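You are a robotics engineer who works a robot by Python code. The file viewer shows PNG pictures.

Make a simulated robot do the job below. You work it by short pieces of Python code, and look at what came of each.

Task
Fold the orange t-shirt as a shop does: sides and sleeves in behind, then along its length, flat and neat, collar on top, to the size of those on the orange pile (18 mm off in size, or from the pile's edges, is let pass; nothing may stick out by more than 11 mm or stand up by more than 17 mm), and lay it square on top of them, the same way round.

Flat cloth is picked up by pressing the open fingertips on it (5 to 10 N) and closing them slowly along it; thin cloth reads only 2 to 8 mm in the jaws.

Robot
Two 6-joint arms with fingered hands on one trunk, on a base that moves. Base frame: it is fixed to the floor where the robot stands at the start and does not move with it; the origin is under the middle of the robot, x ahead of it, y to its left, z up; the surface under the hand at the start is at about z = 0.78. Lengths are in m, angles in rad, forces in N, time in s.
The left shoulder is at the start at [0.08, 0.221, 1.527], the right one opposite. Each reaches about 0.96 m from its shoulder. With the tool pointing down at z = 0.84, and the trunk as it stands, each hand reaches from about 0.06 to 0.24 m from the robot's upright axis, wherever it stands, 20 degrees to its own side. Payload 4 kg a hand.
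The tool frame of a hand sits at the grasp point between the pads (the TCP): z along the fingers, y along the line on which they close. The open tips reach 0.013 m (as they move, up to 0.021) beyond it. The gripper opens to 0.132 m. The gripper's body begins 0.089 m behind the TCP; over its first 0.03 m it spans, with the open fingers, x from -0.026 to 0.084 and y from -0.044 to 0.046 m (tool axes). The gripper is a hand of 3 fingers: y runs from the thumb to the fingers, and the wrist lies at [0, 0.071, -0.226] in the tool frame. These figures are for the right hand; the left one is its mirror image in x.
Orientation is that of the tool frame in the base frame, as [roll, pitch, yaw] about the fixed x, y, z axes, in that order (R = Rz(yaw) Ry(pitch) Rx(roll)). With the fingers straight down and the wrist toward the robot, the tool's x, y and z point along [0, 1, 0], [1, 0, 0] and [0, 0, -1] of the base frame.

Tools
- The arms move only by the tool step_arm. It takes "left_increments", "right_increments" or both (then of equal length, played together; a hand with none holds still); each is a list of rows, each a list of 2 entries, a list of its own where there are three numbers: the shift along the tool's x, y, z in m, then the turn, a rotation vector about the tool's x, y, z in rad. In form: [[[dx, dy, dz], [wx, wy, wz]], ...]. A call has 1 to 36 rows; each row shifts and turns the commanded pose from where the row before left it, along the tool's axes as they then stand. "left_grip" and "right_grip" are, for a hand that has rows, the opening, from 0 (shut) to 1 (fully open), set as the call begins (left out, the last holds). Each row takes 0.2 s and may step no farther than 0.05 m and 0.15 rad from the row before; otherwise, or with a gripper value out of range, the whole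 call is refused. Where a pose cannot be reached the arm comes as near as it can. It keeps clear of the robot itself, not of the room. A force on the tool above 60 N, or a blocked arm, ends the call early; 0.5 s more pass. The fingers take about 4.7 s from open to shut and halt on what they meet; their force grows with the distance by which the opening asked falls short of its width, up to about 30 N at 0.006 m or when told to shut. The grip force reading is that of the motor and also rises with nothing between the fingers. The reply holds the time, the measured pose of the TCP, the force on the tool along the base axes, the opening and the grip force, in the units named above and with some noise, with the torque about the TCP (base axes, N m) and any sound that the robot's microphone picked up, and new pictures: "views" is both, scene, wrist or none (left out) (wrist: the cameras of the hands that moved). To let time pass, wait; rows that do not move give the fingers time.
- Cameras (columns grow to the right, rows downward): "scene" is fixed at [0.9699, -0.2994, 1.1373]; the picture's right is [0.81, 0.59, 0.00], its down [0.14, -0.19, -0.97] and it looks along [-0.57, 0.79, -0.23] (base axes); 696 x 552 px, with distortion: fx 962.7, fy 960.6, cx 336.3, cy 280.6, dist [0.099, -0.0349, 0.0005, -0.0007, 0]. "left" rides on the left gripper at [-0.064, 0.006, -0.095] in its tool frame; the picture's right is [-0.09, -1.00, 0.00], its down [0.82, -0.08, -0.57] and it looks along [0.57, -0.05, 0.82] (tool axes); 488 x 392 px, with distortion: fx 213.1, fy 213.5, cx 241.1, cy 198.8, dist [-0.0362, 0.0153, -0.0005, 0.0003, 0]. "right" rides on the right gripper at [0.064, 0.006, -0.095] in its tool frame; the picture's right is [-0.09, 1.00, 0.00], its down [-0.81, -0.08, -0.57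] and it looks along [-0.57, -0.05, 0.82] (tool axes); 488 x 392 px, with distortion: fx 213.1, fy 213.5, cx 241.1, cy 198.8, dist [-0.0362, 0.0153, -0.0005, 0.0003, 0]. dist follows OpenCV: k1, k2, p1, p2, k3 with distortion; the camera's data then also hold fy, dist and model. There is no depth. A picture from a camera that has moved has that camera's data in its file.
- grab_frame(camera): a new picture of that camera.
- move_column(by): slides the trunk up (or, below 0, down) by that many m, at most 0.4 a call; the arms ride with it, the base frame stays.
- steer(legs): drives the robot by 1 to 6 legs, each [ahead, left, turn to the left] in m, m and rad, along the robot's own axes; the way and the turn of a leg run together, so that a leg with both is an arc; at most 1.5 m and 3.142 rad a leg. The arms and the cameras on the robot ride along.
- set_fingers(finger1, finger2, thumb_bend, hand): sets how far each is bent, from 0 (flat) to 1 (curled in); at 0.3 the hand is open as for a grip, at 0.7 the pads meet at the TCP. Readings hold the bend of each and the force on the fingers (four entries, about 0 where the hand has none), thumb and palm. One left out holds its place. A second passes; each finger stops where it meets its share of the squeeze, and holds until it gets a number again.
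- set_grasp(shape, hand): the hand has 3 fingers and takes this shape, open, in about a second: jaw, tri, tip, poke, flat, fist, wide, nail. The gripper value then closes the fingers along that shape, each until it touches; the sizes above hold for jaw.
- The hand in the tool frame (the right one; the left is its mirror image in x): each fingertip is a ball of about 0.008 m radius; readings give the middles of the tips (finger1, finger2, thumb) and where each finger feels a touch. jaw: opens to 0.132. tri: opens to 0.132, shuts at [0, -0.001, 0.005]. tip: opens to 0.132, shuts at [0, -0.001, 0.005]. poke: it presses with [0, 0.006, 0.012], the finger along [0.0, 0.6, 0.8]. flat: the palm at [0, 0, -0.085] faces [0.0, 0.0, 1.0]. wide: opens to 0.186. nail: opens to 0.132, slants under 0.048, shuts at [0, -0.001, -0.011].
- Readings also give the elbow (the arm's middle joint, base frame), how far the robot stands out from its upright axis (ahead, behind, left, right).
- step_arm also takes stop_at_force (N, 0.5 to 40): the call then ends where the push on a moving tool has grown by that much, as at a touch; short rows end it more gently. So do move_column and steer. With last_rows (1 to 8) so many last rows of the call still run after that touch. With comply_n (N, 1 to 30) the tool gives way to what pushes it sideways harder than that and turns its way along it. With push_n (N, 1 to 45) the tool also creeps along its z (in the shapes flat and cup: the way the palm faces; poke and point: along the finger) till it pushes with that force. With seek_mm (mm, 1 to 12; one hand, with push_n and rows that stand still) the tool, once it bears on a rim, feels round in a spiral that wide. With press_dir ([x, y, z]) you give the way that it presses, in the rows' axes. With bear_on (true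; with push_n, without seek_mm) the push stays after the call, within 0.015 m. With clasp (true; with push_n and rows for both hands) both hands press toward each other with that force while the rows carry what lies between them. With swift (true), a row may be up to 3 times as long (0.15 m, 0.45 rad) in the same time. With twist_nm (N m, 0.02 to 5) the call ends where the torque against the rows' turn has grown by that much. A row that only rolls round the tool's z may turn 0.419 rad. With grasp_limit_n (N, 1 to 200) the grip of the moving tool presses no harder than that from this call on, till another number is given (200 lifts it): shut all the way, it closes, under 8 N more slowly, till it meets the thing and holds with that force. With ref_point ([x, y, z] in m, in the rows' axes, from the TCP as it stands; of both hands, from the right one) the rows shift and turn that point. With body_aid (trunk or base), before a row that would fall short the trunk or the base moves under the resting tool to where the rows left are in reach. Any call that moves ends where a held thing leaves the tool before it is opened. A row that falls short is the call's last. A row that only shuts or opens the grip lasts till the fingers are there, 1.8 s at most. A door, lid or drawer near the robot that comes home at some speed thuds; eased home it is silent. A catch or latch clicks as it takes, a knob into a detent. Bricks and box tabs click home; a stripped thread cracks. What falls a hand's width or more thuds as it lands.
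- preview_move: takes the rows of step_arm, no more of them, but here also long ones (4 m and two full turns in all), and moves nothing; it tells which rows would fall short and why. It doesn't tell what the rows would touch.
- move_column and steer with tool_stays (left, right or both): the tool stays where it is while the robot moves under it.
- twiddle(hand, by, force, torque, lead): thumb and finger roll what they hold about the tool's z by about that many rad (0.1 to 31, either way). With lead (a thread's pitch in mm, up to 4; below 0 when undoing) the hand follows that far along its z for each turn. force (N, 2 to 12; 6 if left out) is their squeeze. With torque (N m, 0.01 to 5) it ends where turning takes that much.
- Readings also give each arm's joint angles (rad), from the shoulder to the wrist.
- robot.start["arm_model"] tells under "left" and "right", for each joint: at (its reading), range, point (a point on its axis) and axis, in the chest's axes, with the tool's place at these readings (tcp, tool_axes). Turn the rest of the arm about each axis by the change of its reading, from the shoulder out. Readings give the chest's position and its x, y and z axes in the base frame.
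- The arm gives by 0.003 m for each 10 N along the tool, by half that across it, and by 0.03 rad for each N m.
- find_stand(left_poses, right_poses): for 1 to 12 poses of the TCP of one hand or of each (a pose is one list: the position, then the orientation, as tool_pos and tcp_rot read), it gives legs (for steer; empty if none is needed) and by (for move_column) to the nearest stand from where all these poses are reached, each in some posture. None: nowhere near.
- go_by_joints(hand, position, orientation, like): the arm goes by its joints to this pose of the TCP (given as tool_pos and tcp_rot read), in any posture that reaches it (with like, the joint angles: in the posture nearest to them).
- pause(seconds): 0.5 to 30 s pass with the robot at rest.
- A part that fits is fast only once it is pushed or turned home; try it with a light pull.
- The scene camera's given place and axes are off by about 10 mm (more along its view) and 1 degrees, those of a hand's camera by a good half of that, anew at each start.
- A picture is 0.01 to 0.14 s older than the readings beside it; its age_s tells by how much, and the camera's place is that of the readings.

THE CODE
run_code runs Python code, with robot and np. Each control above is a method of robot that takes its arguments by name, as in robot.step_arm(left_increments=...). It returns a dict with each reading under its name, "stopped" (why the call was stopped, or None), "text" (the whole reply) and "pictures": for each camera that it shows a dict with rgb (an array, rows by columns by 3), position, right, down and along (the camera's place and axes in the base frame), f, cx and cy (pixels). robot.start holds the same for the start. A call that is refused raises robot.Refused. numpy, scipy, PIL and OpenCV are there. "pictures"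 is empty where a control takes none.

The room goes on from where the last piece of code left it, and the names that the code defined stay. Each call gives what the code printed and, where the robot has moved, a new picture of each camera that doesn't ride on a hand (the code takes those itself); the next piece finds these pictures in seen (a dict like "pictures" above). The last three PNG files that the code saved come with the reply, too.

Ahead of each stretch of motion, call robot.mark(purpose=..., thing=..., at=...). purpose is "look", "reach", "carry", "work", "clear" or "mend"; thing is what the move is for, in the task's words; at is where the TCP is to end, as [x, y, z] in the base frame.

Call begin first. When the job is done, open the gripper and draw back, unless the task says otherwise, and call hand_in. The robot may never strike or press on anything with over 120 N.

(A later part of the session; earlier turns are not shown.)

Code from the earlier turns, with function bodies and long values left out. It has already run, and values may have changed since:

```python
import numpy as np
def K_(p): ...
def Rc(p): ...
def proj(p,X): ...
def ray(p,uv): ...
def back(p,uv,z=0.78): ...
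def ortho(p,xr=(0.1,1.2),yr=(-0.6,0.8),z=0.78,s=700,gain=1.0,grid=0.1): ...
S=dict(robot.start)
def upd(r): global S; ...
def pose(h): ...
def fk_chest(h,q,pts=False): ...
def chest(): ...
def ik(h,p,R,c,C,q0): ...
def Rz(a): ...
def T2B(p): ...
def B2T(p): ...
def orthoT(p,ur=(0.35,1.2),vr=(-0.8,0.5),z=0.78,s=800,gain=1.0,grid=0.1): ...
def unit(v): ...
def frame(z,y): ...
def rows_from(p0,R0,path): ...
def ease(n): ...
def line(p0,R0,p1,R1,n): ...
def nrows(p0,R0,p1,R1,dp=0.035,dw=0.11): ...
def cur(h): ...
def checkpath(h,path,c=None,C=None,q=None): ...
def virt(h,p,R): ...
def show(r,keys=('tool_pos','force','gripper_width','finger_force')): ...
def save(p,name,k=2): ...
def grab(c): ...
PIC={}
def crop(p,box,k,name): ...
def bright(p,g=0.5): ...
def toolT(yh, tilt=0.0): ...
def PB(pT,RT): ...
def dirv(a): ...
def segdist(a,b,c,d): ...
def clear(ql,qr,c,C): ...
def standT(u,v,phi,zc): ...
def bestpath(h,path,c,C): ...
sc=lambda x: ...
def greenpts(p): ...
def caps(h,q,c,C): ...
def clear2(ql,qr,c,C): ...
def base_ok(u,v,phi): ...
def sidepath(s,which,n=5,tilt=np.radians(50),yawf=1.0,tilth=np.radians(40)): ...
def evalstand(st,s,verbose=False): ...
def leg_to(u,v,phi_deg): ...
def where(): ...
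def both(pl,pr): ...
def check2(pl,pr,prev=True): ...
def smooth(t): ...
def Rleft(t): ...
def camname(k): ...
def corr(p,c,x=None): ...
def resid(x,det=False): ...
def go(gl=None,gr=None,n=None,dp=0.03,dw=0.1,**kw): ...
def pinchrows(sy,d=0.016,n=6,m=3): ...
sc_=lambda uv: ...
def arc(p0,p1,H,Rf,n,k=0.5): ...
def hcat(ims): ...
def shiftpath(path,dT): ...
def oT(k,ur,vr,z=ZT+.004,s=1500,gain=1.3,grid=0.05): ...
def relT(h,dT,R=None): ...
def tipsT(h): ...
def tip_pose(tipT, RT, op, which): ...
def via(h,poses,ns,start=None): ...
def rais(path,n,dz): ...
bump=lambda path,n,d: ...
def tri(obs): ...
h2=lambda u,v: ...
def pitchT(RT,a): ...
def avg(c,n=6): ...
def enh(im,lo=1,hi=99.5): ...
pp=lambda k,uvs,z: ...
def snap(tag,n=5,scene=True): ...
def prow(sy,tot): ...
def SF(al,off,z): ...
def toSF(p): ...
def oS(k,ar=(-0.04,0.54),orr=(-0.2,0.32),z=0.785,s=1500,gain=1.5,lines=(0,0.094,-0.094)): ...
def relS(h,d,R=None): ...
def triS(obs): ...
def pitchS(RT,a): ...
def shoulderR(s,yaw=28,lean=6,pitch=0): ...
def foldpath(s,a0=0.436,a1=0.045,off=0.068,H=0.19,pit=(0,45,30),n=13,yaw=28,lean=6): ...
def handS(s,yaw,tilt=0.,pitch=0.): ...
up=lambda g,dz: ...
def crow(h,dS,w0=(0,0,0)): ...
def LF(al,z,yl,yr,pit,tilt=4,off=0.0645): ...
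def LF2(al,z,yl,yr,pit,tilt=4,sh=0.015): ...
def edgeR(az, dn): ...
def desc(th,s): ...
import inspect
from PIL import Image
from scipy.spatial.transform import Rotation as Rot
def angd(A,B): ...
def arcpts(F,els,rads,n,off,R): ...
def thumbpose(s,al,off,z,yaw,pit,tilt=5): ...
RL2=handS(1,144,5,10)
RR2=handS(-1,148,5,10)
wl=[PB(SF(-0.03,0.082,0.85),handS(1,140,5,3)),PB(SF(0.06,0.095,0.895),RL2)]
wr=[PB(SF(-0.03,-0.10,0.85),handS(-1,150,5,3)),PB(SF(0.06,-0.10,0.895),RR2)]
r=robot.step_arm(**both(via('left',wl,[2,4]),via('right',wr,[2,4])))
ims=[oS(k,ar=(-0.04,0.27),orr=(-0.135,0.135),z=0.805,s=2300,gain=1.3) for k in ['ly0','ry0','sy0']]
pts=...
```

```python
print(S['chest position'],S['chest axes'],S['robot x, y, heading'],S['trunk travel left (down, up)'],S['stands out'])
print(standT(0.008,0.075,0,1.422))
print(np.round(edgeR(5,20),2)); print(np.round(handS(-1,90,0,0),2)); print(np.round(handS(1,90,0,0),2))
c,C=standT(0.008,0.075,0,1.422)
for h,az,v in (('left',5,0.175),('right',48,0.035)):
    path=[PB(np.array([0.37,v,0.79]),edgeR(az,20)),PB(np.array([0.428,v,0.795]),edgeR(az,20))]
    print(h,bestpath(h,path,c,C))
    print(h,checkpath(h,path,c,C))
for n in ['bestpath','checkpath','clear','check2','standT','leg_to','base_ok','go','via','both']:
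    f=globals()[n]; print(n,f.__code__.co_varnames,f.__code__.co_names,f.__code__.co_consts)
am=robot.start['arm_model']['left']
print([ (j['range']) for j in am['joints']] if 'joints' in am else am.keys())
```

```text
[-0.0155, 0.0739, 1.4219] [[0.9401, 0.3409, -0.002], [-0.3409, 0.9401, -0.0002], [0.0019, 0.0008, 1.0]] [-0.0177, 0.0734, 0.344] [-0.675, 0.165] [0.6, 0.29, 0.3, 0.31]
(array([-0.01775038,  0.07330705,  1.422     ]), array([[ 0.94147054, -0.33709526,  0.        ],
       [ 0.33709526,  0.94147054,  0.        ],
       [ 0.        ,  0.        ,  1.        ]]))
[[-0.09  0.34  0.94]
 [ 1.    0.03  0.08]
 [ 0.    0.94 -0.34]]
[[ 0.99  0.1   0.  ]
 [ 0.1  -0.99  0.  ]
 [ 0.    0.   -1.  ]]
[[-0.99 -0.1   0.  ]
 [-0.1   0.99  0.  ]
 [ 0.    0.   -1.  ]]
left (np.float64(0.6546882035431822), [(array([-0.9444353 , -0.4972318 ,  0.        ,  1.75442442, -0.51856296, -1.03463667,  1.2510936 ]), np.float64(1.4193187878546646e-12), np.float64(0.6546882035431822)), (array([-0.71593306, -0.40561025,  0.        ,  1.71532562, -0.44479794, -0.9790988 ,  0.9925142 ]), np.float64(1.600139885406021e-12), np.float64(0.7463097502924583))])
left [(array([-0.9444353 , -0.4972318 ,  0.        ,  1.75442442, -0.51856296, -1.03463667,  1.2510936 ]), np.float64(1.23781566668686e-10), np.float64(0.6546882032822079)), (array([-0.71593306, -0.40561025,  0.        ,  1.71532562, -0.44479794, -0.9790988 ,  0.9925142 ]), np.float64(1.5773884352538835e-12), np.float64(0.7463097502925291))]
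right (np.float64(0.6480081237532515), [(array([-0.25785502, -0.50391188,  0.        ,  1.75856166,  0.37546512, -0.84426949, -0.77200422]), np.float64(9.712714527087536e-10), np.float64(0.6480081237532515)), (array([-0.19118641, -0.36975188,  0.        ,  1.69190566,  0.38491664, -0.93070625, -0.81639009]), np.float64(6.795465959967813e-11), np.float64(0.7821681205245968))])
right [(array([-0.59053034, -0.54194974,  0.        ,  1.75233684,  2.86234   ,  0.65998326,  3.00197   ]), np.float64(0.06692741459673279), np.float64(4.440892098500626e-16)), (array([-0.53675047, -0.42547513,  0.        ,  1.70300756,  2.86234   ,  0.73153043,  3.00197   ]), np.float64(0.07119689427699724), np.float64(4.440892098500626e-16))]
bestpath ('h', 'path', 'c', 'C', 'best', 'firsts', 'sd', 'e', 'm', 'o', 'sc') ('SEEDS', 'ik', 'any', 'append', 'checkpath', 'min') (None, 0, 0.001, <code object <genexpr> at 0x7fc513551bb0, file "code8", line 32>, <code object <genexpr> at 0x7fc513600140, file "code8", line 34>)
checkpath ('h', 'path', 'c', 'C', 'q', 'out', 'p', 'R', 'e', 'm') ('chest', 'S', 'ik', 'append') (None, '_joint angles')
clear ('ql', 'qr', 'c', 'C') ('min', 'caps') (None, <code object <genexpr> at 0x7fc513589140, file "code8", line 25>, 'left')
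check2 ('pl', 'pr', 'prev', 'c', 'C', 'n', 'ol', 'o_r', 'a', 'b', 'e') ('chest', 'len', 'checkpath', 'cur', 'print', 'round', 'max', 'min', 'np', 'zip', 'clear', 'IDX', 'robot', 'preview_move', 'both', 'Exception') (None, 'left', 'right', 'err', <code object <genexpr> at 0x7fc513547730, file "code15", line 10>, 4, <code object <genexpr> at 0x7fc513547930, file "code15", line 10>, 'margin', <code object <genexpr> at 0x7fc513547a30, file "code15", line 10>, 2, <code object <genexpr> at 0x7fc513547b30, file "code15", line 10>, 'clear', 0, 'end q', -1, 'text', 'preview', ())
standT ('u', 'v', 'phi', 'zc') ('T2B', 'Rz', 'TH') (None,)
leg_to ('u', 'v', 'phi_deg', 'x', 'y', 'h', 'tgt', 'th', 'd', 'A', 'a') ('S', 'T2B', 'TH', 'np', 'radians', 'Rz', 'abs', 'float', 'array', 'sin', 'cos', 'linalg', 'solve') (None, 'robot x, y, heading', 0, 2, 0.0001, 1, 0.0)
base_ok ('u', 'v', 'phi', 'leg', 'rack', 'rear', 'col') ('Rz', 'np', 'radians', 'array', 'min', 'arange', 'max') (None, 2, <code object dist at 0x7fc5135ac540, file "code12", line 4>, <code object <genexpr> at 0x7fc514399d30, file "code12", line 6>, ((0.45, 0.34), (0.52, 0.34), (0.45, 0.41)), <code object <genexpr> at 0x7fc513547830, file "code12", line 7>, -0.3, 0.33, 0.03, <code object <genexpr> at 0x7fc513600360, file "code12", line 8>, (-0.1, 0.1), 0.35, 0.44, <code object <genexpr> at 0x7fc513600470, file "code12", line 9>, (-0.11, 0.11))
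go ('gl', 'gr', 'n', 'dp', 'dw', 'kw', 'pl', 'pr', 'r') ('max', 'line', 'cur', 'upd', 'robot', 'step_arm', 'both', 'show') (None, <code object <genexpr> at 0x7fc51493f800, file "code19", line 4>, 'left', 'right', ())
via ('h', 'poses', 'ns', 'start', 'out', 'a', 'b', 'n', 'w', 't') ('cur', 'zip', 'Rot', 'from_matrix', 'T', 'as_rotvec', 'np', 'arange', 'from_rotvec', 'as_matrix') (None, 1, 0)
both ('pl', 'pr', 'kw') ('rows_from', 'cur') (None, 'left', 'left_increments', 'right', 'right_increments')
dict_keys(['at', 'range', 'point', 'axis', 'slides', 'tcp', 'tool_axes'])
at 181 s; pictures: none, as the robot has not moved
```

```python
def RzD(a): return Rot.from_euler('z',a,degrees=True).as_matrix()
def RyD(a): return Rot.from_euler('y',a,degrees=True).as_matrix()
def grips(cen,psi,pit,azl,azr,dn=20,w=0.07):
    # cen: table-frame midpoint of grips; psi: packet axis azimuth; pit: extra pitch down about lateral axis
    Q=RzD(psi)@RyD(pit); lat=RzD(psi)@np.array([0,1,0.])
    return PB(np.array(cen)+w*lat,Q@edgeR(azl,dn)),PB(np.array(cen)-w*lat,Q@edgeR(azr,dn))
def evalpath(gs,stand,q0=None):
    c,C=standT(*stand)
    L=[g[0] for g in gs];R_=[g[1] for g in gs]
    if q0 is None:
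        q0=(np.array([-0.7,-0.4,0,1.7,-0.45,-1.0,1.0]),np.array([-0.2,-0.37,0,1.7,0.38,-0.93,-0.8]))
    ol=checkpath('left',L,c,C,q0[0]); o_r=checkpath('right',R_,c,C,q0[1])
    err=max(max(o[1] for o in ol),max(o[1] for o in o_r))
    ml=min(o[2] for o in ol); mr=min(o[2] for o in o_r)
    cl=[clear(a[0],b[0],c,C) for a,b in zip(ol,o_r)]
    cl=min([x[0] if isinstance(x,tuple) else x for x in cl])
    return err,ml,mr,cl,ol,o_r
for azl,azr in ((0,42),(5,48),(10,55),(-10,35),(-20,25),(-15,40)):
    e=evalpath([grips((0.428,0.105,0.795),0,0,azl,azr)],(0.008,0.075,0,1.422))
    print('pick',azl,azr,np.round(e[:4],3))
    for st in ((0.33,0.04,-40,1.40),(0.36,0.03,-45,1.35),(0.36,0.03,-35,1.35),(0.38,0.03,-55,1.35)):
        for pit in (10,25):
            gs=[grips((0.929,-0.585,1.02),-88,pit,azl,azr),grips((0.927,-0.50,0.97),-88,pit*0.6,azl,azr),grips((0.925,-0.417,0.845),-88,0,azl,azr),grips((0.923,-0.34,0.85),-88,5,azl,azr)]
            e=evalpath(gs,st)
            print('   ',st,pit,np.round(e[:4],3),'q4',round(e[4][0][0][3],2),round(e[5][0][0][3],2))
```

```text
pick 0 42 [0.    0.719 0.756 0.039]
    (0.33, 0.04, -40, 1.4) 10 [ 0.158  0.     0.107 -0.071] q4 1.15 0.21
    (0.33, 0.04, -40, 1.4) 25 [ 0.172  0.     0.107 -0.071] q4 1.07 0.21
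    (0.36, 0.03, -45, 1.35) 10 [0.    0.426 0.483 0.039] q4 0.99 1.19
    (0.36, 0.03, -45, 1.35) 25 [0.    0.295 0.357 0.039] q4 0.7 1.06
    (0.36, 0.03, -35, 1.35) 10 [ 0.389  0.     0.    -0.02 ] q4 0.03 0.21
    (0.36, 0.03, -35, 1.35) 25 [ 0.393  0.     0.    -0.026] q4 0.03 0.21
    (0.38, 0.03, -55, 1.35) 10 [ 0.387  0.     0.    -0.008] q4 0.03 0.03
    (0.38, 0.03, -55, 1.35) 25 [ 0.398  0.     0.    -0.008] q4 0.03 0.03
pick 5 48 [0.    0.746 0.782 0.044]
    (0.33, 0.04, -40, 1.4) 10 [ 0.159  0.     0.124 -0.075] q4 1.23 0.21
    (0.33, 0.04, -40, 1.4) 25 [ 0.173  0.     0.124 -0.075] q4 1.15 0.21
    (0.36, 0.03, -45, 1.35) 10 [0.    0.436 0.489 0.044] q4 1.05 1.21
    (0.36, 0.03, -45, 1.35) 25 [0.    0.298 0.366 0.044] q4 0.78 1.07
    (0.36, 0.03, -35, 1.35) 10 [ 0.386  0.     0.    -0.02 ] q4 0.03 0.21
    (0.36, 0.03, -35, 1.35) 25 [ 0.391  0.     0.    -0.025] q4 0.03 0.21
    (0.38, 0.03, -55, 1.35) 10 [ 0.306  0.     0.    -0.054] q4 0.21 0.03
    (0.38, 0.03, -55, 1.35) 25 [ 0.322  0.     0.    -0.061] q4 0.21 0.03
pick 10 55 [0.    0.777 0.821 0.05 ]
    (0.33, 0.04, -40, 1.4) 10 [ 0.161  0.     0.145 -0.079] q4 1.3 0.21
    (0.33, 0.04, -40, 1.4) 25 [ 0.175  0.     0.145 -0.079] q4 1.22 0.21
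    (0.36, 0.03, -45, 1.35) 10 [0.    0.436 0.495 0.05 ] q4 1.1 1.21
    (0.36, 0.03, -45, 1.35) 25 [0.    0.286 0.379 0.05 ] q4 0.85 1.06
    (0.36, 0.03, -35, 1.35) 10 [ 0.383  0.     0.    -0.02 ] q4 0.03 0.21
    (0.36, 0.03, -35, 1.35) 25 [ 0.388  0.     0.    -0.024] q4 0.03 0.21
    (0.38, 0.03, -55, 1.35) 10 [ 0.305  0.     0.    -0.052] q4 0.21 0.03
    (0.38, 0.03, -55, 1.35) 25 [ 0.321  0.     0.    -0.059] q4 0.21 0.03
pick -10 35 [0.    0.681 0.737 0.04 ]
    (0.33, 0.04, -40, 1.4) 10 [ 0.167  0.     0.088 -0.056] q4 0.97 0.21
    (0.33, 0.04, -40, 1.4) 25 [ 0.172  0.     0.088 -0.054] q4 0.85 0.21
    (0.36, 0.03, -45, 1.35) 10 [0.    0.406 0.475 0.04 ] q4 0.81 1.15
    (0.36, 0.03, -45, 1.35) 25 [0.    0.197 0.349 0.04 ] q4 0.23 1.02
    (0.36, 0.03, -35, 1.35) 10 [ 0.393  0.     0.    -0.021] q4 0.03 0.21
    (0.36, 0.03, -35, 1.35) 25 [ 0.398  0.     0.    -0.028] q4 0.03 0.21
    (0.38, 0.03, -55, 1.35) 10 [ 0.39   0.     0.    -0.025] q4 0.03 0.03
    (0.38, 0.03, -55, 1.35) 25 [ 0.404  0.     0.    -0.025] q4 0.03 0.03
pick -20 25 [0.    0.669 0.731 0.039]
    (0.33, 0.04, -40, 1.4) 10 [ 0.174  0.     0.063 -0.05 ] q4 0.69 0.21
    (0.33, 0.04, -40, 1.4) 25 [ 0.176  0.     0.063 -0.037] q4 0.45 0.21
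    (0.36, 0.03, -45, 1.35) 10 [0.    0.398 0.467 0.039] q4 0.46 1.06
    (0.36, 0.03, -45, 1.35) 25 [0.058 0.    0.348 0.027] q4 0.21 0.92
    (0.36, 0.03, -35, 1.35) 10 [ 0.401  0.     0.    -0.021] q4 0.03 0.21
    (0.36, 0.03, -35, 1.35) 25 [ 0.406  0.     0.    -0.03 ] q4 0.03 0.21
    (0.38, 0.03, -55, 1.35) 10 [ 0.395  0.     0.    -0.069] q4 0.03 0.03
    (0.38, 0.03, -55, 1.35) 25 [ 0.41   0.     0.    -0.069] q4 0.03 0.03
pick -15 40 [0.    0.672 0.749 0.058]
    (0.33, 0.04, -40, 1.4) 10 [ 0.171  0.     0.102 -0.044] q4 0.85 0.21
    (0.33, 0.04, -40, 1.4) 25 [ 0.172  0.     0.102 -0.044] q4 0.7 0.21
    (0.36, 0.03, -45, 1.35) 10 [0.    0.4   0.48  0.058] q4 0.68 1.18
    (0.36, 0.03, -45, 1.35) 25 [0.068 0.    0.354 0.052] q4 0.21 1.05
    (0.36, 0.03, -35, 1.35) 10 [ 0.39   0.     0.    -0.021] q4 0.03 0.21
    (0.36, 0.03, -35, 1.35) 25 [ 0.395  0.     0.    -0.028] q4 0.03 0.21
    (0.38, 0.03, -55, 1.35) 10 [ 0.392  0.     0.    -0.013] q4 0.03 0.03
    (0.38, 0.03, -55, 1.35) 25 [ 0.407  0.     0.    -0.013] q4 0.03 0.03
at 181 s; pictures: none, as the robot has not moved
```

```python
def evalpath(gs,stand,q0=None):
    c,C=standT(stand[0],stand[1],np.radians(stand[2]),stand[3])
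    L=[g[0] for g in gs];R_=[g[1] for g in gs]
    if q0 is None:
        q0=(np.array([-0.7,-0.4,0,1.7,-0.45,-1.0,1.0]),np.array([-0.2,-0.37,0,1.7,0.38,-0.93,-0.8]))
    ol=checkpath('left',L,c,C,q0[0]); o_r=checkpath('right',R_,c,C,q0[1])
    err=max(max(o[1] for o in ol),max(o[1] for o in o_r))
    ml=min(o[2] for o in ol); mr=min(o[2] for o in o_r)
    cl=[clear(a[0],b[0],c,C) for a,b in zip(ol,o_r)]
    cl=min([x[0] if isinstance(x,tuple) else x for x in cl])
    return err,ml,mr,cl,ol,o_r
for st in ((0.33,0.04,-40),(0.30,0.06,-45),(0.33,0.05,-50),(0.28,0.04,-40),(0.36,0.03,-58)): print(st,base_ok(*st))
for azl,azr in ((0,30),(0,42),(5,40),(-10,25),(10,45)):
    e=evalpath([grips((0.428,0.105,0.795),0,0,azl,azr)],(0.008,0.075,0,1.422))
    print('pick',azl,azr,np.round(e[:4],3))
    for st in ((0.33,0.04,-40,1.40),(0.30,0.06,-45,1.35),(0.33,0.05,-50,1.35),(0.28,0.04,-40,1.35)):
        for pit in (10,25):
            gs=[grips((0.929,-0.585,1.02),-88,pit,azl,azr),grips((0.927,-0.50,0.97),-88,pit*0.6,azl,azr),grips((0.925,-0.417,0.845),-88,0,azl,azr),grips((0.923,-0.34,0.85),-88,5,azl,azr)]
            e=evalpath(gs,st)
            print('   ',st,pit,np.round(e[:4],3),'q4',round(e[4][0][0][3],2),round(e[5][0][0][3],2))
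```

```text
(0.33, 0.04, -40) 0.07194784609807818
(0.3, 0.06, -45) 0.06905591591021547
(0.33, 0.05, -50) 0.04333373998337374
(0.28, 0.04, -40) 0.08958710786663644
(0.36, 0.03, -58) 0.018509865276785442
pick 0 30 [0.    0.719 0.73  0.017]
    (0.33, 0.04, -40, 1.4) 10 [ 0.042  0.     0.48  -0.013] q4 0.21 1.27
    (0.33, 0.04, -40, 1.4) 25 [ 0.063  0.     0.331 -0.01 ] q4 0.21 1.18
    (0.3, 0.06, -45, 1.35) 10 [ 0.043  0.     0.508 -0.014] q4 0.21 1.03
    (0.3, 0.06, -45, 1.35) 25 [ 0.065  0.     0.394 -0.009] q4 0.21 0.88
    (0.33, 0.05, -50, 1.35) 10 [0.064 0.    0.477 0.011] q4 0.21 1.1
    (0.33, 0.05, -50, 1.35) 25 [ 0.064  0.     0.354 -0.003] q4 0.21 0.96
    (0.28, 0.04, -40, 1.35) 10 [ 0.056  0.     0.468 -0.021] q4 0.21 1.1
    (0.28, 0.04, -40, 1.35) 25 [ 0.077  0.     0.348 -0.008] q4 0.21 0.99
pick 0 42 [0.    0.719 0.756 0.039]
    (0.33, 0.04, -40, 1.4) 10 [0.042 0.    0.503 0.009] q4 0.21 1.34
    (0.33, 0.04, -40, 1.4) 25 [0.063 0.    0.354 0.007] q4 0.21 1.24
    (0.3, 0.06, -45, 1.35) 10 [0.043 0.    0.517 0.008] q4 0.21 1.12
    (0.3, 0.06, -45, 1.35) 25 [0.065 0.    0.399 0.007] q4 0.21 0.97
    (0.33, 0.05, -50, 1.35) 10 [0.064 0.    0.488 0.033] q4 0.21 1.18
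    (0.33, 0.05, -50, 1.35) 25 [0.064 0.    0.364 0.019] q4 0.21 1.04
    (0.28, 0.04, -40, 1.35) 10 [ 0.056  0.     0.481 -0.   ] q4 0.21 1.2
    (0.28, 0.04, -40, 1.35) 25 [0.077 0.    0.359 0.004] q4 0.21 1.07
pick 5 40 [0.    0.746 0.749 0.03 ]
    (0.33, 0.04, -40, 1.4) 10 [0.036 0.    0.499 0.003] q4 0.21 1.33
    (0.33, 0.04, -40, 1.4) 25 [ 0.058  0.176  0.35  -0.001] q4 0.21 1.23
    (0.3, 0.06, -45, 1.35) 10 [0.044 0.    0.515 0.002] q4 0.21 1.11
    (0.3, 0.06, -45, 1.35) 25 [ 0.059  0.     0.397 -0.001] q4 0.21 0.96
    (0.33, 0.05, -50, 1.35) 10 [0.074 0.    0.486 0.03 ] q4 0.21 1.17
    (0.33, 0.05, -50, 1.35) 25 [0.074 0.    0.361 0.013] q4 0.21 1.03
    (0.28, 0.04, -40, 1.35) 10 [ 0.05   0.     0.478 -0.007] q4 0.21 1.18
    (0.28, 0.04, -40, 1.35) 25 [ 0.072  0.     0.356 -0.003] q4 0.21 1.07
pick -10 25 [0.    0.681 0.731 0.022]
    (0.33, 0.04, -40, 1.4) 10 [ 0.056  0.     0.47  -0.012] q4 0.21 1.22
    (0.33, 0.04, -40, 1.4) 25 [ 0.076  0.     0.324 -0.001] q4 0.21 1.14
    (0.3, 0.06, -45, 1.35) 10 [ 0.058  0.     0.508 -0.012] q4 0.21 0.97
    (0.3, 0.06, -45, 1.35) 25 [ 0.078  0.     0.401 -0.   ] q4 0.21 0.82
    (0.33, 0.05, -50, 1.35) 10 [0.044 0.    0.474 0.004] q4 0.21 1.04
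    (0.33, 0.05, -50, 1.35) 25 [ 0.045  0.     0.356 -0.002] q4 0.21 0.9
    (0.28, 0.04, -40, 1.35) 10 [ 0.071  0.     0.465 -0.014] q4 0.21 1.05
    (0.28, 0.04, -40, 1.35) 25 [ 0.091  0.     0.35  -0.008] q4 0.21 0.92
pick 10 45 [0.    0.777 0.768 0.035]
    (0.33, 0.04, -40, 1.4) 10 [0.044 0.    0.507 0.011] q4 0.21 1.35
    (0.33, 0.04, -40, 1.4) 25 [0.053 0.    0.36  0.004] q4 0.21 1.24
    (0.3, 0.06, -45, 1.35) 10 [0.053 0.    0.519 0.01 ] q4 0.21 1.13
    (0.3, 0.06, -45, 1.35) 25 [0.055 0.    0.402 0.004] q4 0.21 0.98
    (0.33, 0.05, -50, 1.35) 10 [0.    0.44  0.491 0.035] q4 0.47 1.19
    (0.33, 0.05, -50, 1.35) 25 [0.083 0.    0.368 0.021] q4 0.21 1.05
    (0.28, 0.04, -40, 1.35) 10 [0.045 0.    0.484 0.   ] q4 0.21 1.21
    (0.28, 0.04, -40, 1.35) 25 [ 0.067  0.     0.364 -0.   ] q4 0.21 1.09
at 181 s; pictures: none, as the robot has not moved
```

```python
import time
t0=time.time()
res=[]
def placepath(azl,azr,pit):
    return [grips((0.929,-0.59,1.02),-88,pit,azl,azr),grips((0.925,-0.417,0.845),-88,0,azl,azr),grips((0.923,-0.34,0.85),-88,5,azl,azr)]
stands=[(u,v,ph) for u in (0.33,0.36) for v in (0.0,0.02,0.04) for ph in (-35,-45,-55,-65) if base_ok(u,v,ph)>0.025]
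print(len(stands))
for st in stands:
    for zc in (1.35,):
        for azl,azr in ((5,45),):
            e=evalpath(placepath(azl,azr,15),(*st,zc))
            print(st,round(base_ok(*st),3),zc,np.round(e[:4],3),'q4',round(e[4][0][0][3],2),round(e[5][0][0][3],2))
print(time.time()-t0)
```

```text
17
(0.33, 0.0, -35) 0.07 1.35 [0.057 0.    0.263 0.019] q4 0.21 1.57
(0.33, 0.0, -45) 0.052 1.35 [0.    0.403 0.343 0.039] q4 0.44 1.39
(0.33, 0.0, -55) 0.053 1.35 [0.    0.412 0.44  0.039] q4 0.9 1.17
(0.33, 0.0, -65) 0.036 1.35 [0.    0.293 0.566 0.039] q4 1.14 0.9
(0.33, 0.02, -35) 0.088 1.35 [0.051 0.    0.28  0.012] q4 0.21 1.52
(0.33, 0.02, -45) 0.072 1.35 [0.073 0.    0.363 0.033] q4 0.21 1.34
(0.33, 0.02, -55) 0.051 1.35 [0.    0.482 0.467 0.039] q4 0.76 1.11
(0.33, 0.02, -65) 0.036 1.35 [0.    0.341 0.608 0.039] q4 1.05 0.81
(0.33, 0.04, -35) 0.08 1.35 [0.052 0.    0.298 0.006] q4 0.21 1.47
(0.33, 0.04, -45) 0.062 1.35 [0.067 0.    0.386 0.024] q4 0.21 1.28
(0.33, 0.04, -55) 0.037 1.35 [0.    0.537 0.497 0.039] q4 0.57 1.04
(0.36, 0.0, -35) 0.066 1.35 [0.073 0.    0.218 0.029] q4 0.21 1.68
(0.36, 0.0, -45) 0.045 1.35 [0.    0.509 0.289 0.039] q4 0.71 1.51
(0.36, 0.02, -35) 0.066 1.35 [0.066 0.    0.233 0.021] q4 0.21 1.63
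(0.36, 0.02, -45) 0.045 1.35 [0.    0.453 0.307 0.039] q4 0.49 1.46
(0.36, 0.04, -35) 0.062 1.35 [0.059 0.    0.25  0.014] q4 0.21 1.58
(0.36, 0.04, -45) 0.041 1.35 [0.082 0.    0.328 0.034] q4 0.21 1.4
1.1800127029418945
at 181 s; pictures: none, as the robot has not moved
```

```python
ims=[oT(k,(0.44,0.74),(-0.03,0.25),z=0.79,s=2300,gain=1.3) for k in ['ly0','ry0']]
hcat(ims).save('a.png')
```

```text
at 181 s; pictures: a.png
```

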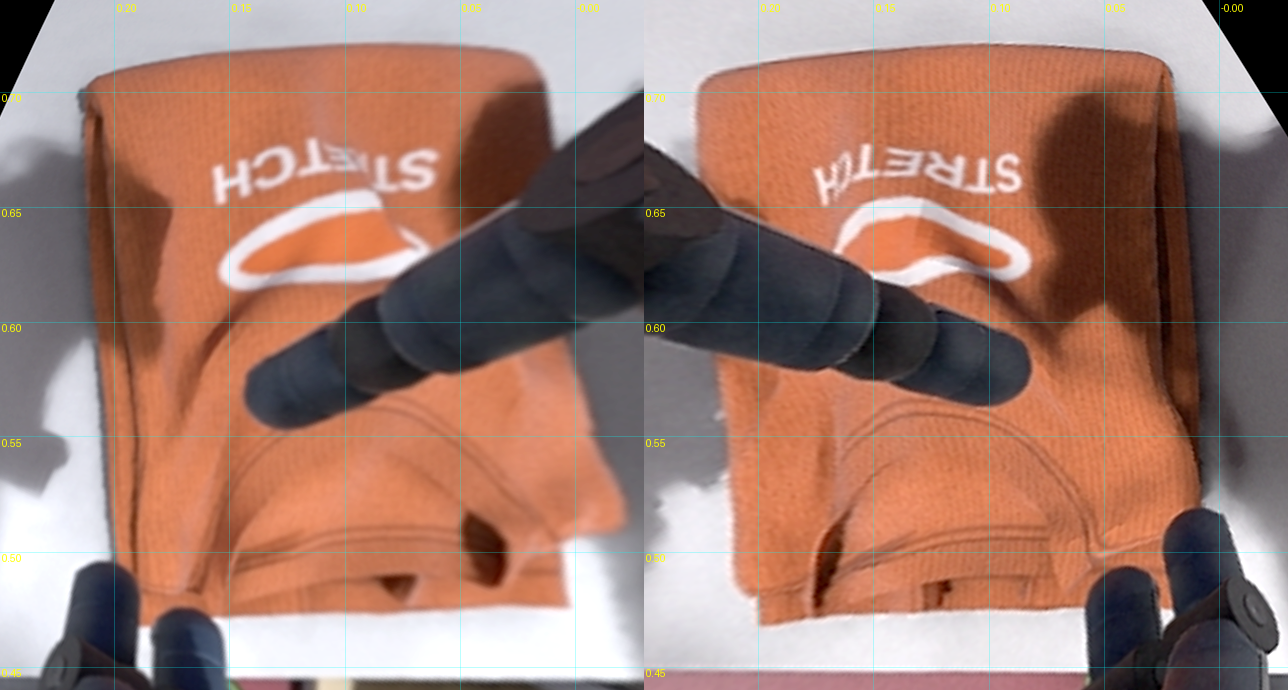

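```python
Rdown=np.array([[1,0,0],[0,-1,0],[0,0,-1.]])
AZL,AZR,DN=5,45,20
gRp=PB(np.array([0.573,0.108,0.845]),RzD(3)@Rdown)
gLpre=PB(np.array([0.335,0.171,0.80]),edgeR(AZL,DN))
def slerpR(A,B,t): return A@Rot.from_rotvec(t*Rot.from_matrix(A.T@B).as_rotvec()).as_matrix()
def smooth(h,pts,Rend,n,start=None,rt=None):
    # spline through table-frame points, orientation slerped, eased
    from scipy.interpolate import CubicSpline
    p0,R0=start if start is not None else cur(h)
    P=np.array([p0]+[T2B(np.array(p)) for p in pts])
    d=np.r_[0,np.cumsum(np.linalg.norm(np.diff(P,axis=0),axis=1))]; d/=d[-1]
    cs=CubicSpline(d,P,bc_type='natural')
    out=[]
    for i in range(1,n+1):
        t=i/n; te=0.6*t+0.4*(3*t*t-2*t**3)
        out.append((cs(te),slerpR(R0,Rend,te if rt is None else rt(te))))
    return out
print(angd(cur('left')[1],gLpre[1]),angd(cur('right')[1],gRp[1]))
n=22
pl=smooth('left',[(0.43,0.21,0.895),(0.355,0.185,0.855),(0.335,0.171,0.80)],gLpre[1],n)
pr=smooth('right',[(0.565,0.05,0.89),(0.573,0.108,0.845)],gRp[1],n)
check2(pl,pr)
c,C=standT(0.008,0.075,0,1.422)
for o in checkpath('left',pl,c,C)[::3]: print(np.round(o[0],2),round(o[2],2))
```

```text
149.1968690642141 55.35043509941871
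err 0.0 0.0 margin 0.3 0.29 clear [0.09 0.08 0.08 0.08 0.08 0.08 0.09 0.1  0.1  0.1  0.11 0.12 0.14 0.14 0.15 0.15 0.16 0.17 0.18 0.19 0.2  0.2 ]
end q [-1.15 -0.54  1.81 -0.54 -1.14  1.43] [-0.36  0.4   1.22  0.67 -1.41  1.84]
every row is in reach
left fingertips at the last pose, as now bent (base frame): [[0.276, 0.27, 0.825], [0.266, 0.292, 0.825], [0.252, 0.272, 0.769]]
right fingertips at the last pose, as now bent (base frame): [[0.525, 0.273, 0.84], [0.503, 0.263, 0.84], [0.491, 0.324, 0.841]]
[-0.2  -0.04  0.    1.92  0.16 -1.15  2.7 ] 0.3
[-0.27 -0.11  0.    2.    0.13 -1.21  2.48] 0.53
[-0.38 -0.22  0.    2.08  0.05 -1.24  2.22] 0.49
[-0.54 -0.34  0.    2.13 -0.07 -1.24  1.99] 0.44
[-0.76 -0.45  0.    2.11 -0.22 -1.22  1.83] 0.46
[-0.96 -0.52  0.    2.02 -0.37 -1.2   1.71] 0.54
[-1.09 -0.54  0.    1.91 -0.47 -1.17  1.57] 0.61
[-1.14 -0.54  0.    1.81 -0.54 -1.14  1.43] 0.61
at 181 s; pictures: scene
```

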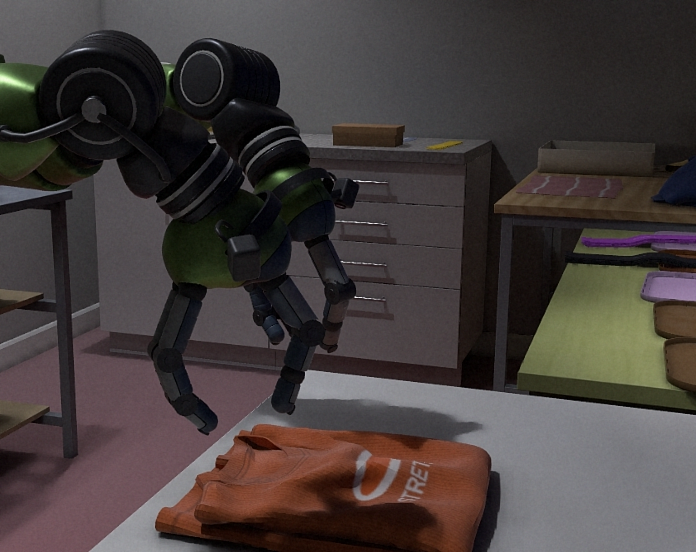

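```python
robot.mark(purpose="reach", thing="orange t-shirt: folded packet", at=[float(x) for x in gRp[0]])
r=robot.step_arm(**both(pl,pr),left_grip=0.95,right_grip=0.8); upd(r); show(r)
print(S['left_elbow'],S['right_elbow'],S['chest position'])
print(np.round(tipsT('right'),4),np.round(tipsT('left'),4))
snap('y1')
```

```text
t 186.1 stopped None
  left T [0.3349, 0.1721, 0.7999] {'force': [1.4, -1.3, -0.6], 'gripper_width': 0.1262, 'finger_force': 0.0}
  right T [0.5732, 0.1087, 0.8442] {'force': [0.2, 0.6, -0.1], 'gripper_width': 0.1056, 'finger_force': 0.1}
[-0.129, 0.427, 1.082] [0.266, 0.006, 1.089] [-0.0163, 0.0744, 1.4219]
[[0.5888 0.0485 0.8393]
 [0.564  0.0479 0.8382]
 [0.5703 0.1702 0.8403]] [[0.3658 0.1621 0.8643]
 [0.363  0.1859 0.8646]
 [0.3141 0.1704 0.7308]]
at 186 s; pictures: scene, a.png, b.png
```

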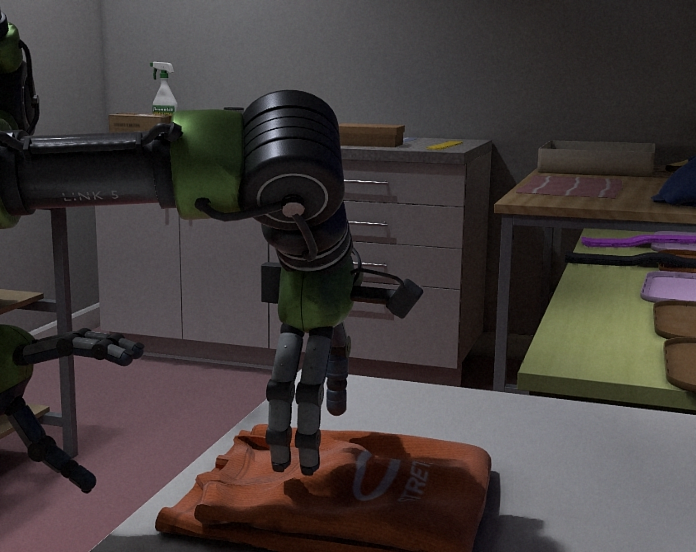

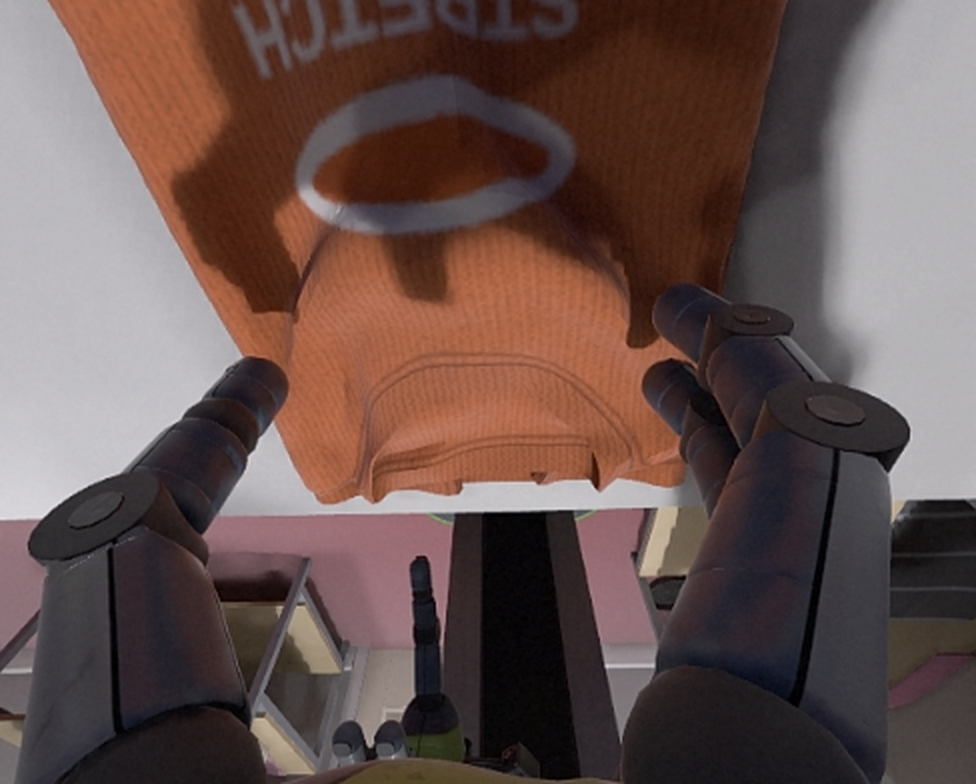

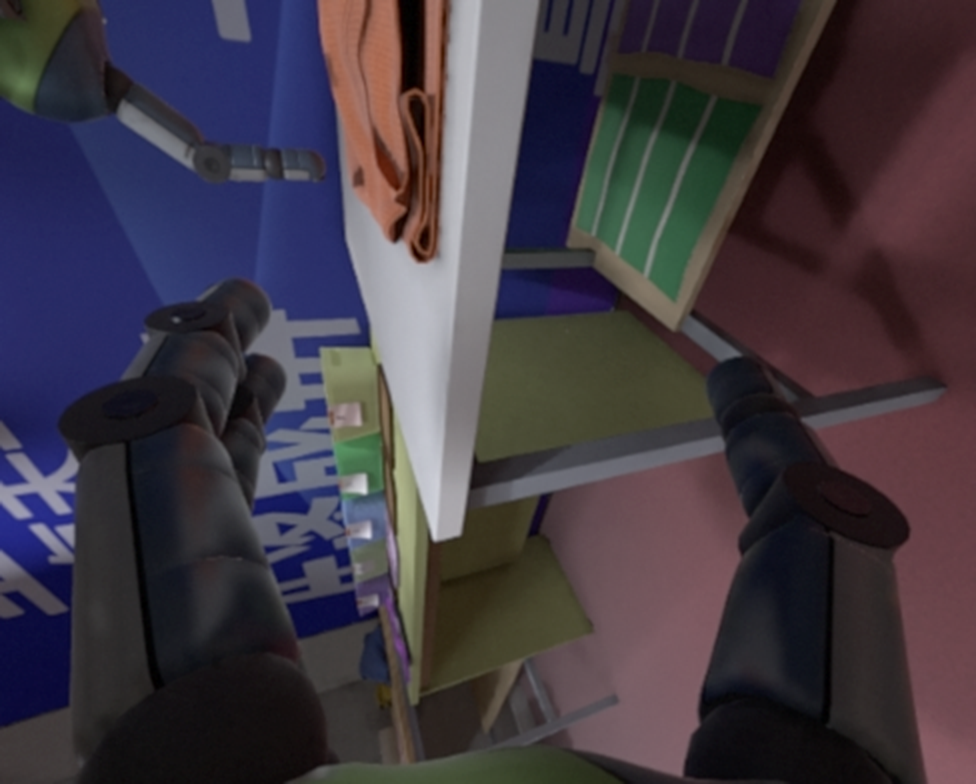

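```python
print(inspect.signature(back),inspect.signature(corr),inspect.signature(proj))
def rayT(key,px):
    p=PIC[key]
    a=np.array(back(p,px,0.0)) ; b=np.array(back(p,px,0.5))
    return a,b
try:
    p=PIC['ly1']
    print(back(p,(472,195),0.0))
except Exception as e: print('ERR',e)
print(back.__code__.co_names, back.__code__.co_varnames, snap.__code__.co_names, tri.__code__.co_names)
im=Image.fromarray(bright(PIC['ly1'],0.7)['rgb']).resize((488*3,392*3),Image.BICUBIC).rotate(-90,expand=True); im.save('a.png')
crop(bright(PIC['ly1'],0.7),(140,0,260,150),8,'b.png')
```

```text
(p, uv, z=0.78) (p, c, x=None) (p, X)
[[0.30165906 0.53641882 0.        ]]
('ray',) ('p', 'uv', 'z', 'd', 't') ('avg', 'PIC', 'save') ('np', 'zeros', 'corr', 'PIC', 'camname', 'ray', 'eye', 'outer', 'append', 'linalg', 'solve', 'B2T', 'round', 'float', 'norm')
at 186 s; pictures: a.png, b.png
```

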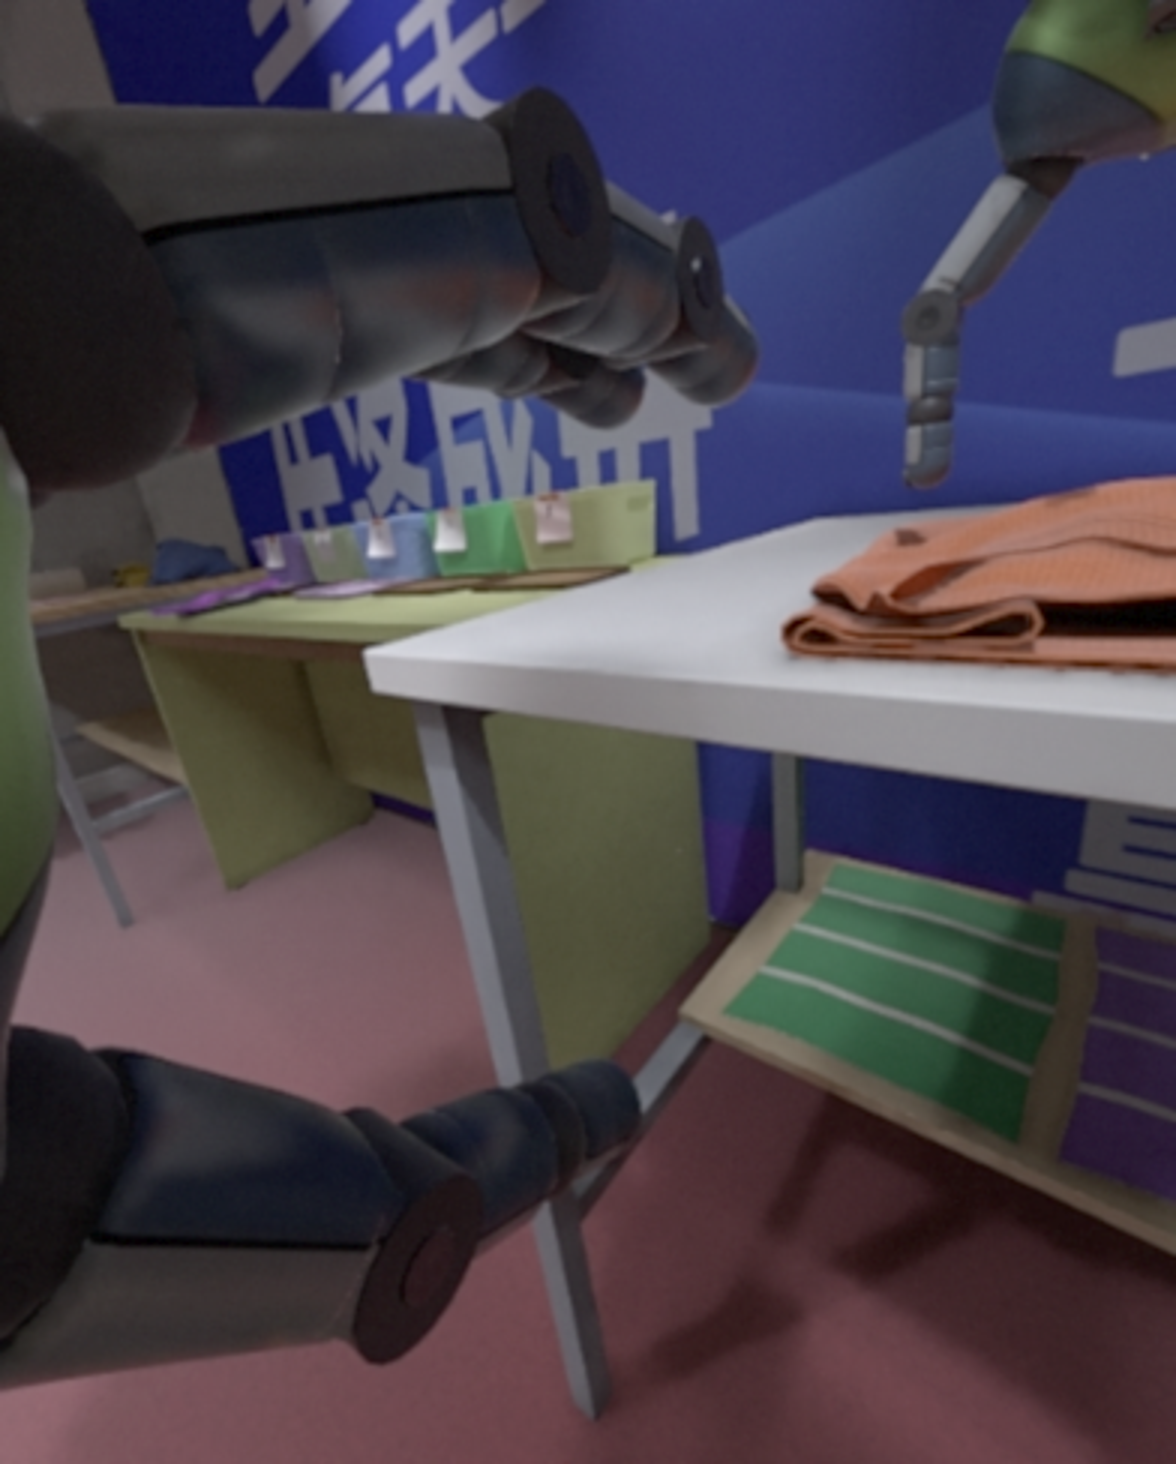

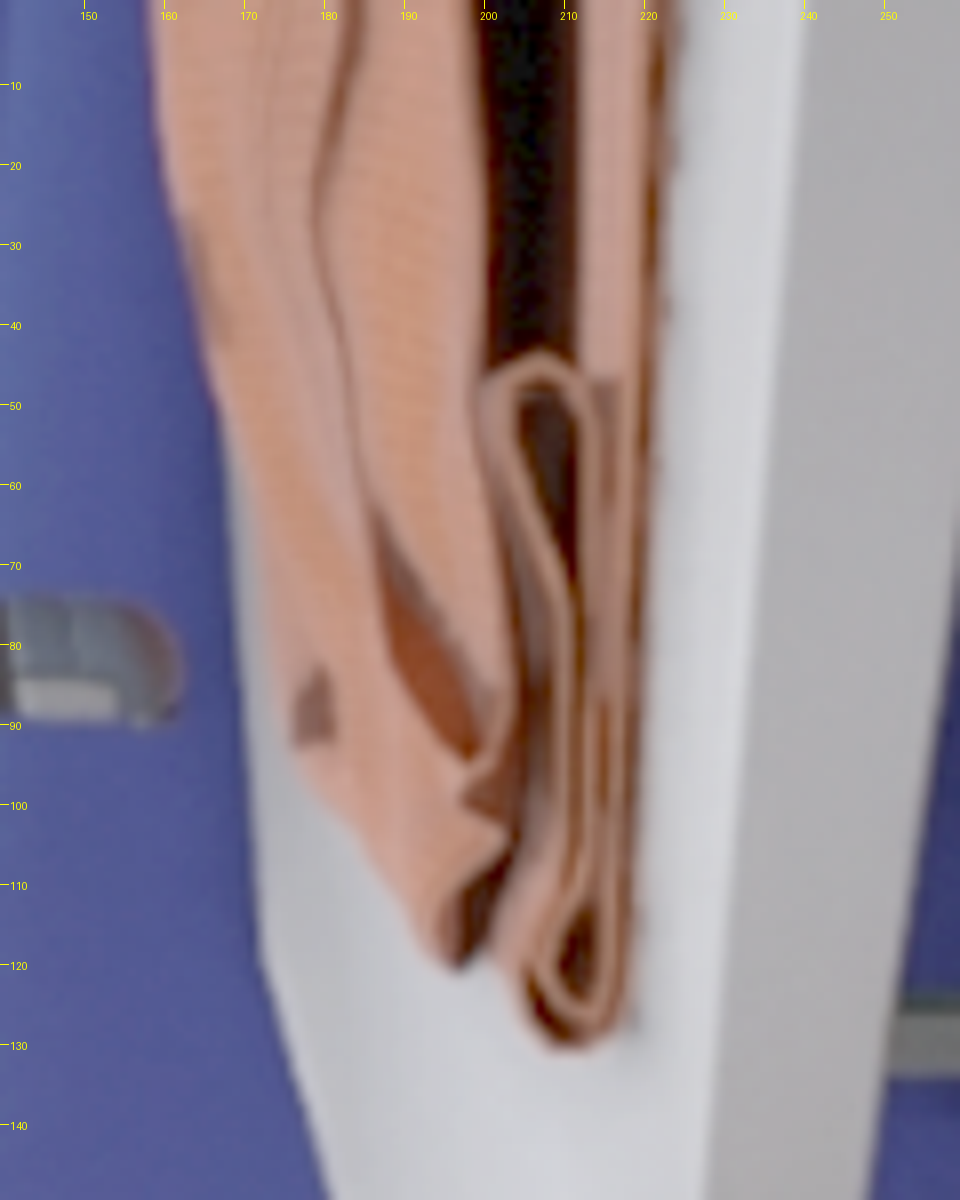

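```python
def hit(key,px,axis,val):
    cam={'l':'left','r':'right','s':'scene'}[key[0]]
    p=corr(PIC[key],cam)
    a=B2T(np.array(back(p,px,0.0))[0]); b=B2T(np.array(back(p,px,0.5))[0])
    t=(val-a[axis])/(b[axis]-a[axis]); return np.round(a+t*(b-a),3)
print('leg foot',hit('ly1',(472,195),2,0.0))
print('shelf corner',hit('ly1',(339,164),1,0.405), 'shelf back-left',hit('ly1',(284,122),1,0.405))
zs=hit('ly1',(339,164),1,0.405)[2]
print('shelf front edge far right',hit('ly1',(415,2),2,zs))
print('table bottom edge',hit('ly1',(232,268),0,0.441),'top',hit('ly1',(219,271),0,0.441))
for px in ((158,0),(159,20),(167,50),(179,25),(199,10),(211,10),(200,47)):
    print(px,[tuple(hit('ly1',px,0,u)) for u in (0.475,0.53,0.57,0.60)])
```

```text
leg foot [0.464 0.41  0.   ]
shelf corner [0.682 0.405 0.327] shelf back-left [1.032 0.405 0.335]
shelf front edge far right [0.678 0.028 0.327]
table bottom edge [0.441 0.436 0.754] top [0.441 0.435 0.778]
(158, 0) [(np.float64(0.475), np.float64(0.095), np.float64(0.832)), (np.float64(0.53), np.float64(0.093), np.float64(0.829)), (np.float64(0.57), np.float64(0.091), np.float64(0.827)), (np.float64(0.6), np.float64(0.09), np.float64(0.826))]
(159, 20) [(np.float64(0.475), np.float64(0.107), np.float64(0.833)), (np.float64(0.53), np.float64(0.108), np.float64(0.83)), (np.float64(0.57), np.float64(0.108), np.float64(0.828)), (np.float64(0.6), np.float64(0.109), np.float64(0.827))]
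(167, 50) [(np.float64(0.475), np.float64(0.126), np.float64(0.829)), (np.float64(0.53), np.float64(0.132), np.float64(0.825)), (np.float64(0.57), np.float64(0.136), np.float64(0.823)), (np.float64(0.6), np.float64(0.139), np.float64(0.82))]
(179, 25) [(np.float64(0.475), np.float64(0.108), np.float64(0.818)), (np.float64(0.53), np.float64(0.109), np.float64(0.811)), (np.float64(0.57), np.float64(0.11), np.float64(0.807)), (np.float64(0.6), np.float64(0.111), np.float64(0.803))]
(199, 10) [(np.float64(0.475), np.float64(0.097), np.float64(0.801)), (np.float64(0.53), np.float64(0.096), np.float64(0.791)), (np.float64(0.57), np.float64(0.094), np.float64(0.783)), (np.float64(0.6), np.float64(0.094), np.float64(0.778))]
(211, 10) [(np.float64(0.475), np.float64(0.096), np.float64(0.791)), (np.float64(0.53), np.float64(0.094), np.float64(0.779)), (np.float64(0.57), np.float64(0.093), np.float64(0.769)), (np.float64(0.6), np.float64(0.092), np.float64(0.762))]
(200, 47) [(np.float64(0.475), np.float64(0.122), np.float64(0.801)), (np.float64(0.53), np.float64(0.126), np.float64(0.79)), (np.float64(0.57), np.float64(0.13), np.float64(0.782)), (np.float64(0.6), np.float64(0.132), np.float64(0.777))]
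at 186 s; pictures: none, as the robot has not moved
```

```python
robot.mark(purpose="reach", thing="orange t-shirt: folded packet", at=[float(x) for x in T2B(np.array([0.573,0.108,0.805]))])
g=PB(np.array([0.571,0.108,0.810]),RzD(3)@Rdown)
r=robot.step_arm(right_increments=rows_from(*cur('right'),line(*cur('right'),*g,3)) if False else both(line(*cur('left'),*cur('left'),3),line(*cur('right'),*g,3))['right_increments']); upd(r); show(r)
p0,R0=cur('right')
g1=(T2B(np.array([0.495,0.108,B2T(p0)[2]])),PB(np.zeros(3),Rdown)[1])
path=line(p0,R0,*g1,8)
rows=both(line(*cur('left'),*cur('left'),8),path)['right_increments']
robot.mark(purpose="work", thing="orange t-shirt: slide the packet to the table's edge", at=[float(x) for x in g1[0]])
r=robot.step_arm(right_increments=[[[0,0,0],[0,0,0]]]+rows,push_n=4); upd(r); show(r)
print(r['text'][:600])
print(np.round(tipsT('right'),4),S['right_finger forces'])
snap('y2')
```

```text
t 187.2 stopped None
  left T [0.3349, 0.1721, 0.7999] {'force': [1.2, -1.4, -0.6], 'gripper_width': 0.1262, 'finger_force': 0.1}
  right T [0.571, 0.1069, 0.811] {'force': [0.1, 0.2, 0.3], 'gripper_width': 0.1056, 'finger_force': 0.0}
t 189.6 stopped None
  left T [0.3349, 0.172, 0.7999] {'force': [1.3, -1.3, -0.8], 'gripper_width': 0.1262, 'finger_force': 0.1}
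  right T [0.4944, 0.1083, 0.8016] {'force': [1.4, 2.4, 3.3], 'gripper_width': 0.1054, 'finger_force': 0.1}
t: 189.6
left_tool_pos: [0.2573, 0.2748, 0.7999]
left_tcp_rot: [1.922, -0.003, 1.996]
left_force: [1.3, -1.3, -0.8]
left_wrist_torque: [0.12, 0.02, 0.28]
left_gripper_width: 0.1262
left_finger_force: 0.1
left_shape: jaw
left_bend: [0.32, 0.32, 0.32]
left_finger forces: [0.1, 0.1, 0.1, 0.0, 0.0, 0.1]
left_fingertips: [[-0.0122, 0.0708, 0.006], [0.0117, 0.0707, 0.0051], [-0.0002, -0.0721, 0.0042]]
left_joint angles: [-1.168, -0.548, 0.0, 1.817, -0.546, -1.15, 1.442]
left_elbow: [-0.129, 0.426, 1.082]
right_tool_pos: [0.429, 0.2686, 0.8016]
right_tcp_rot: [3.135, -0.002, 0.342]
right_force: [1.4,
[[0.507  0.0473 0.7971]
 [0.4826 0.047  0.7969]
 [0.4942 0.1699 0.7969]] [0.0, 0.0, 0.1, 0.0, 0.1, 0.0]
at 190 s; pictures: scene, a.png, b.png
```

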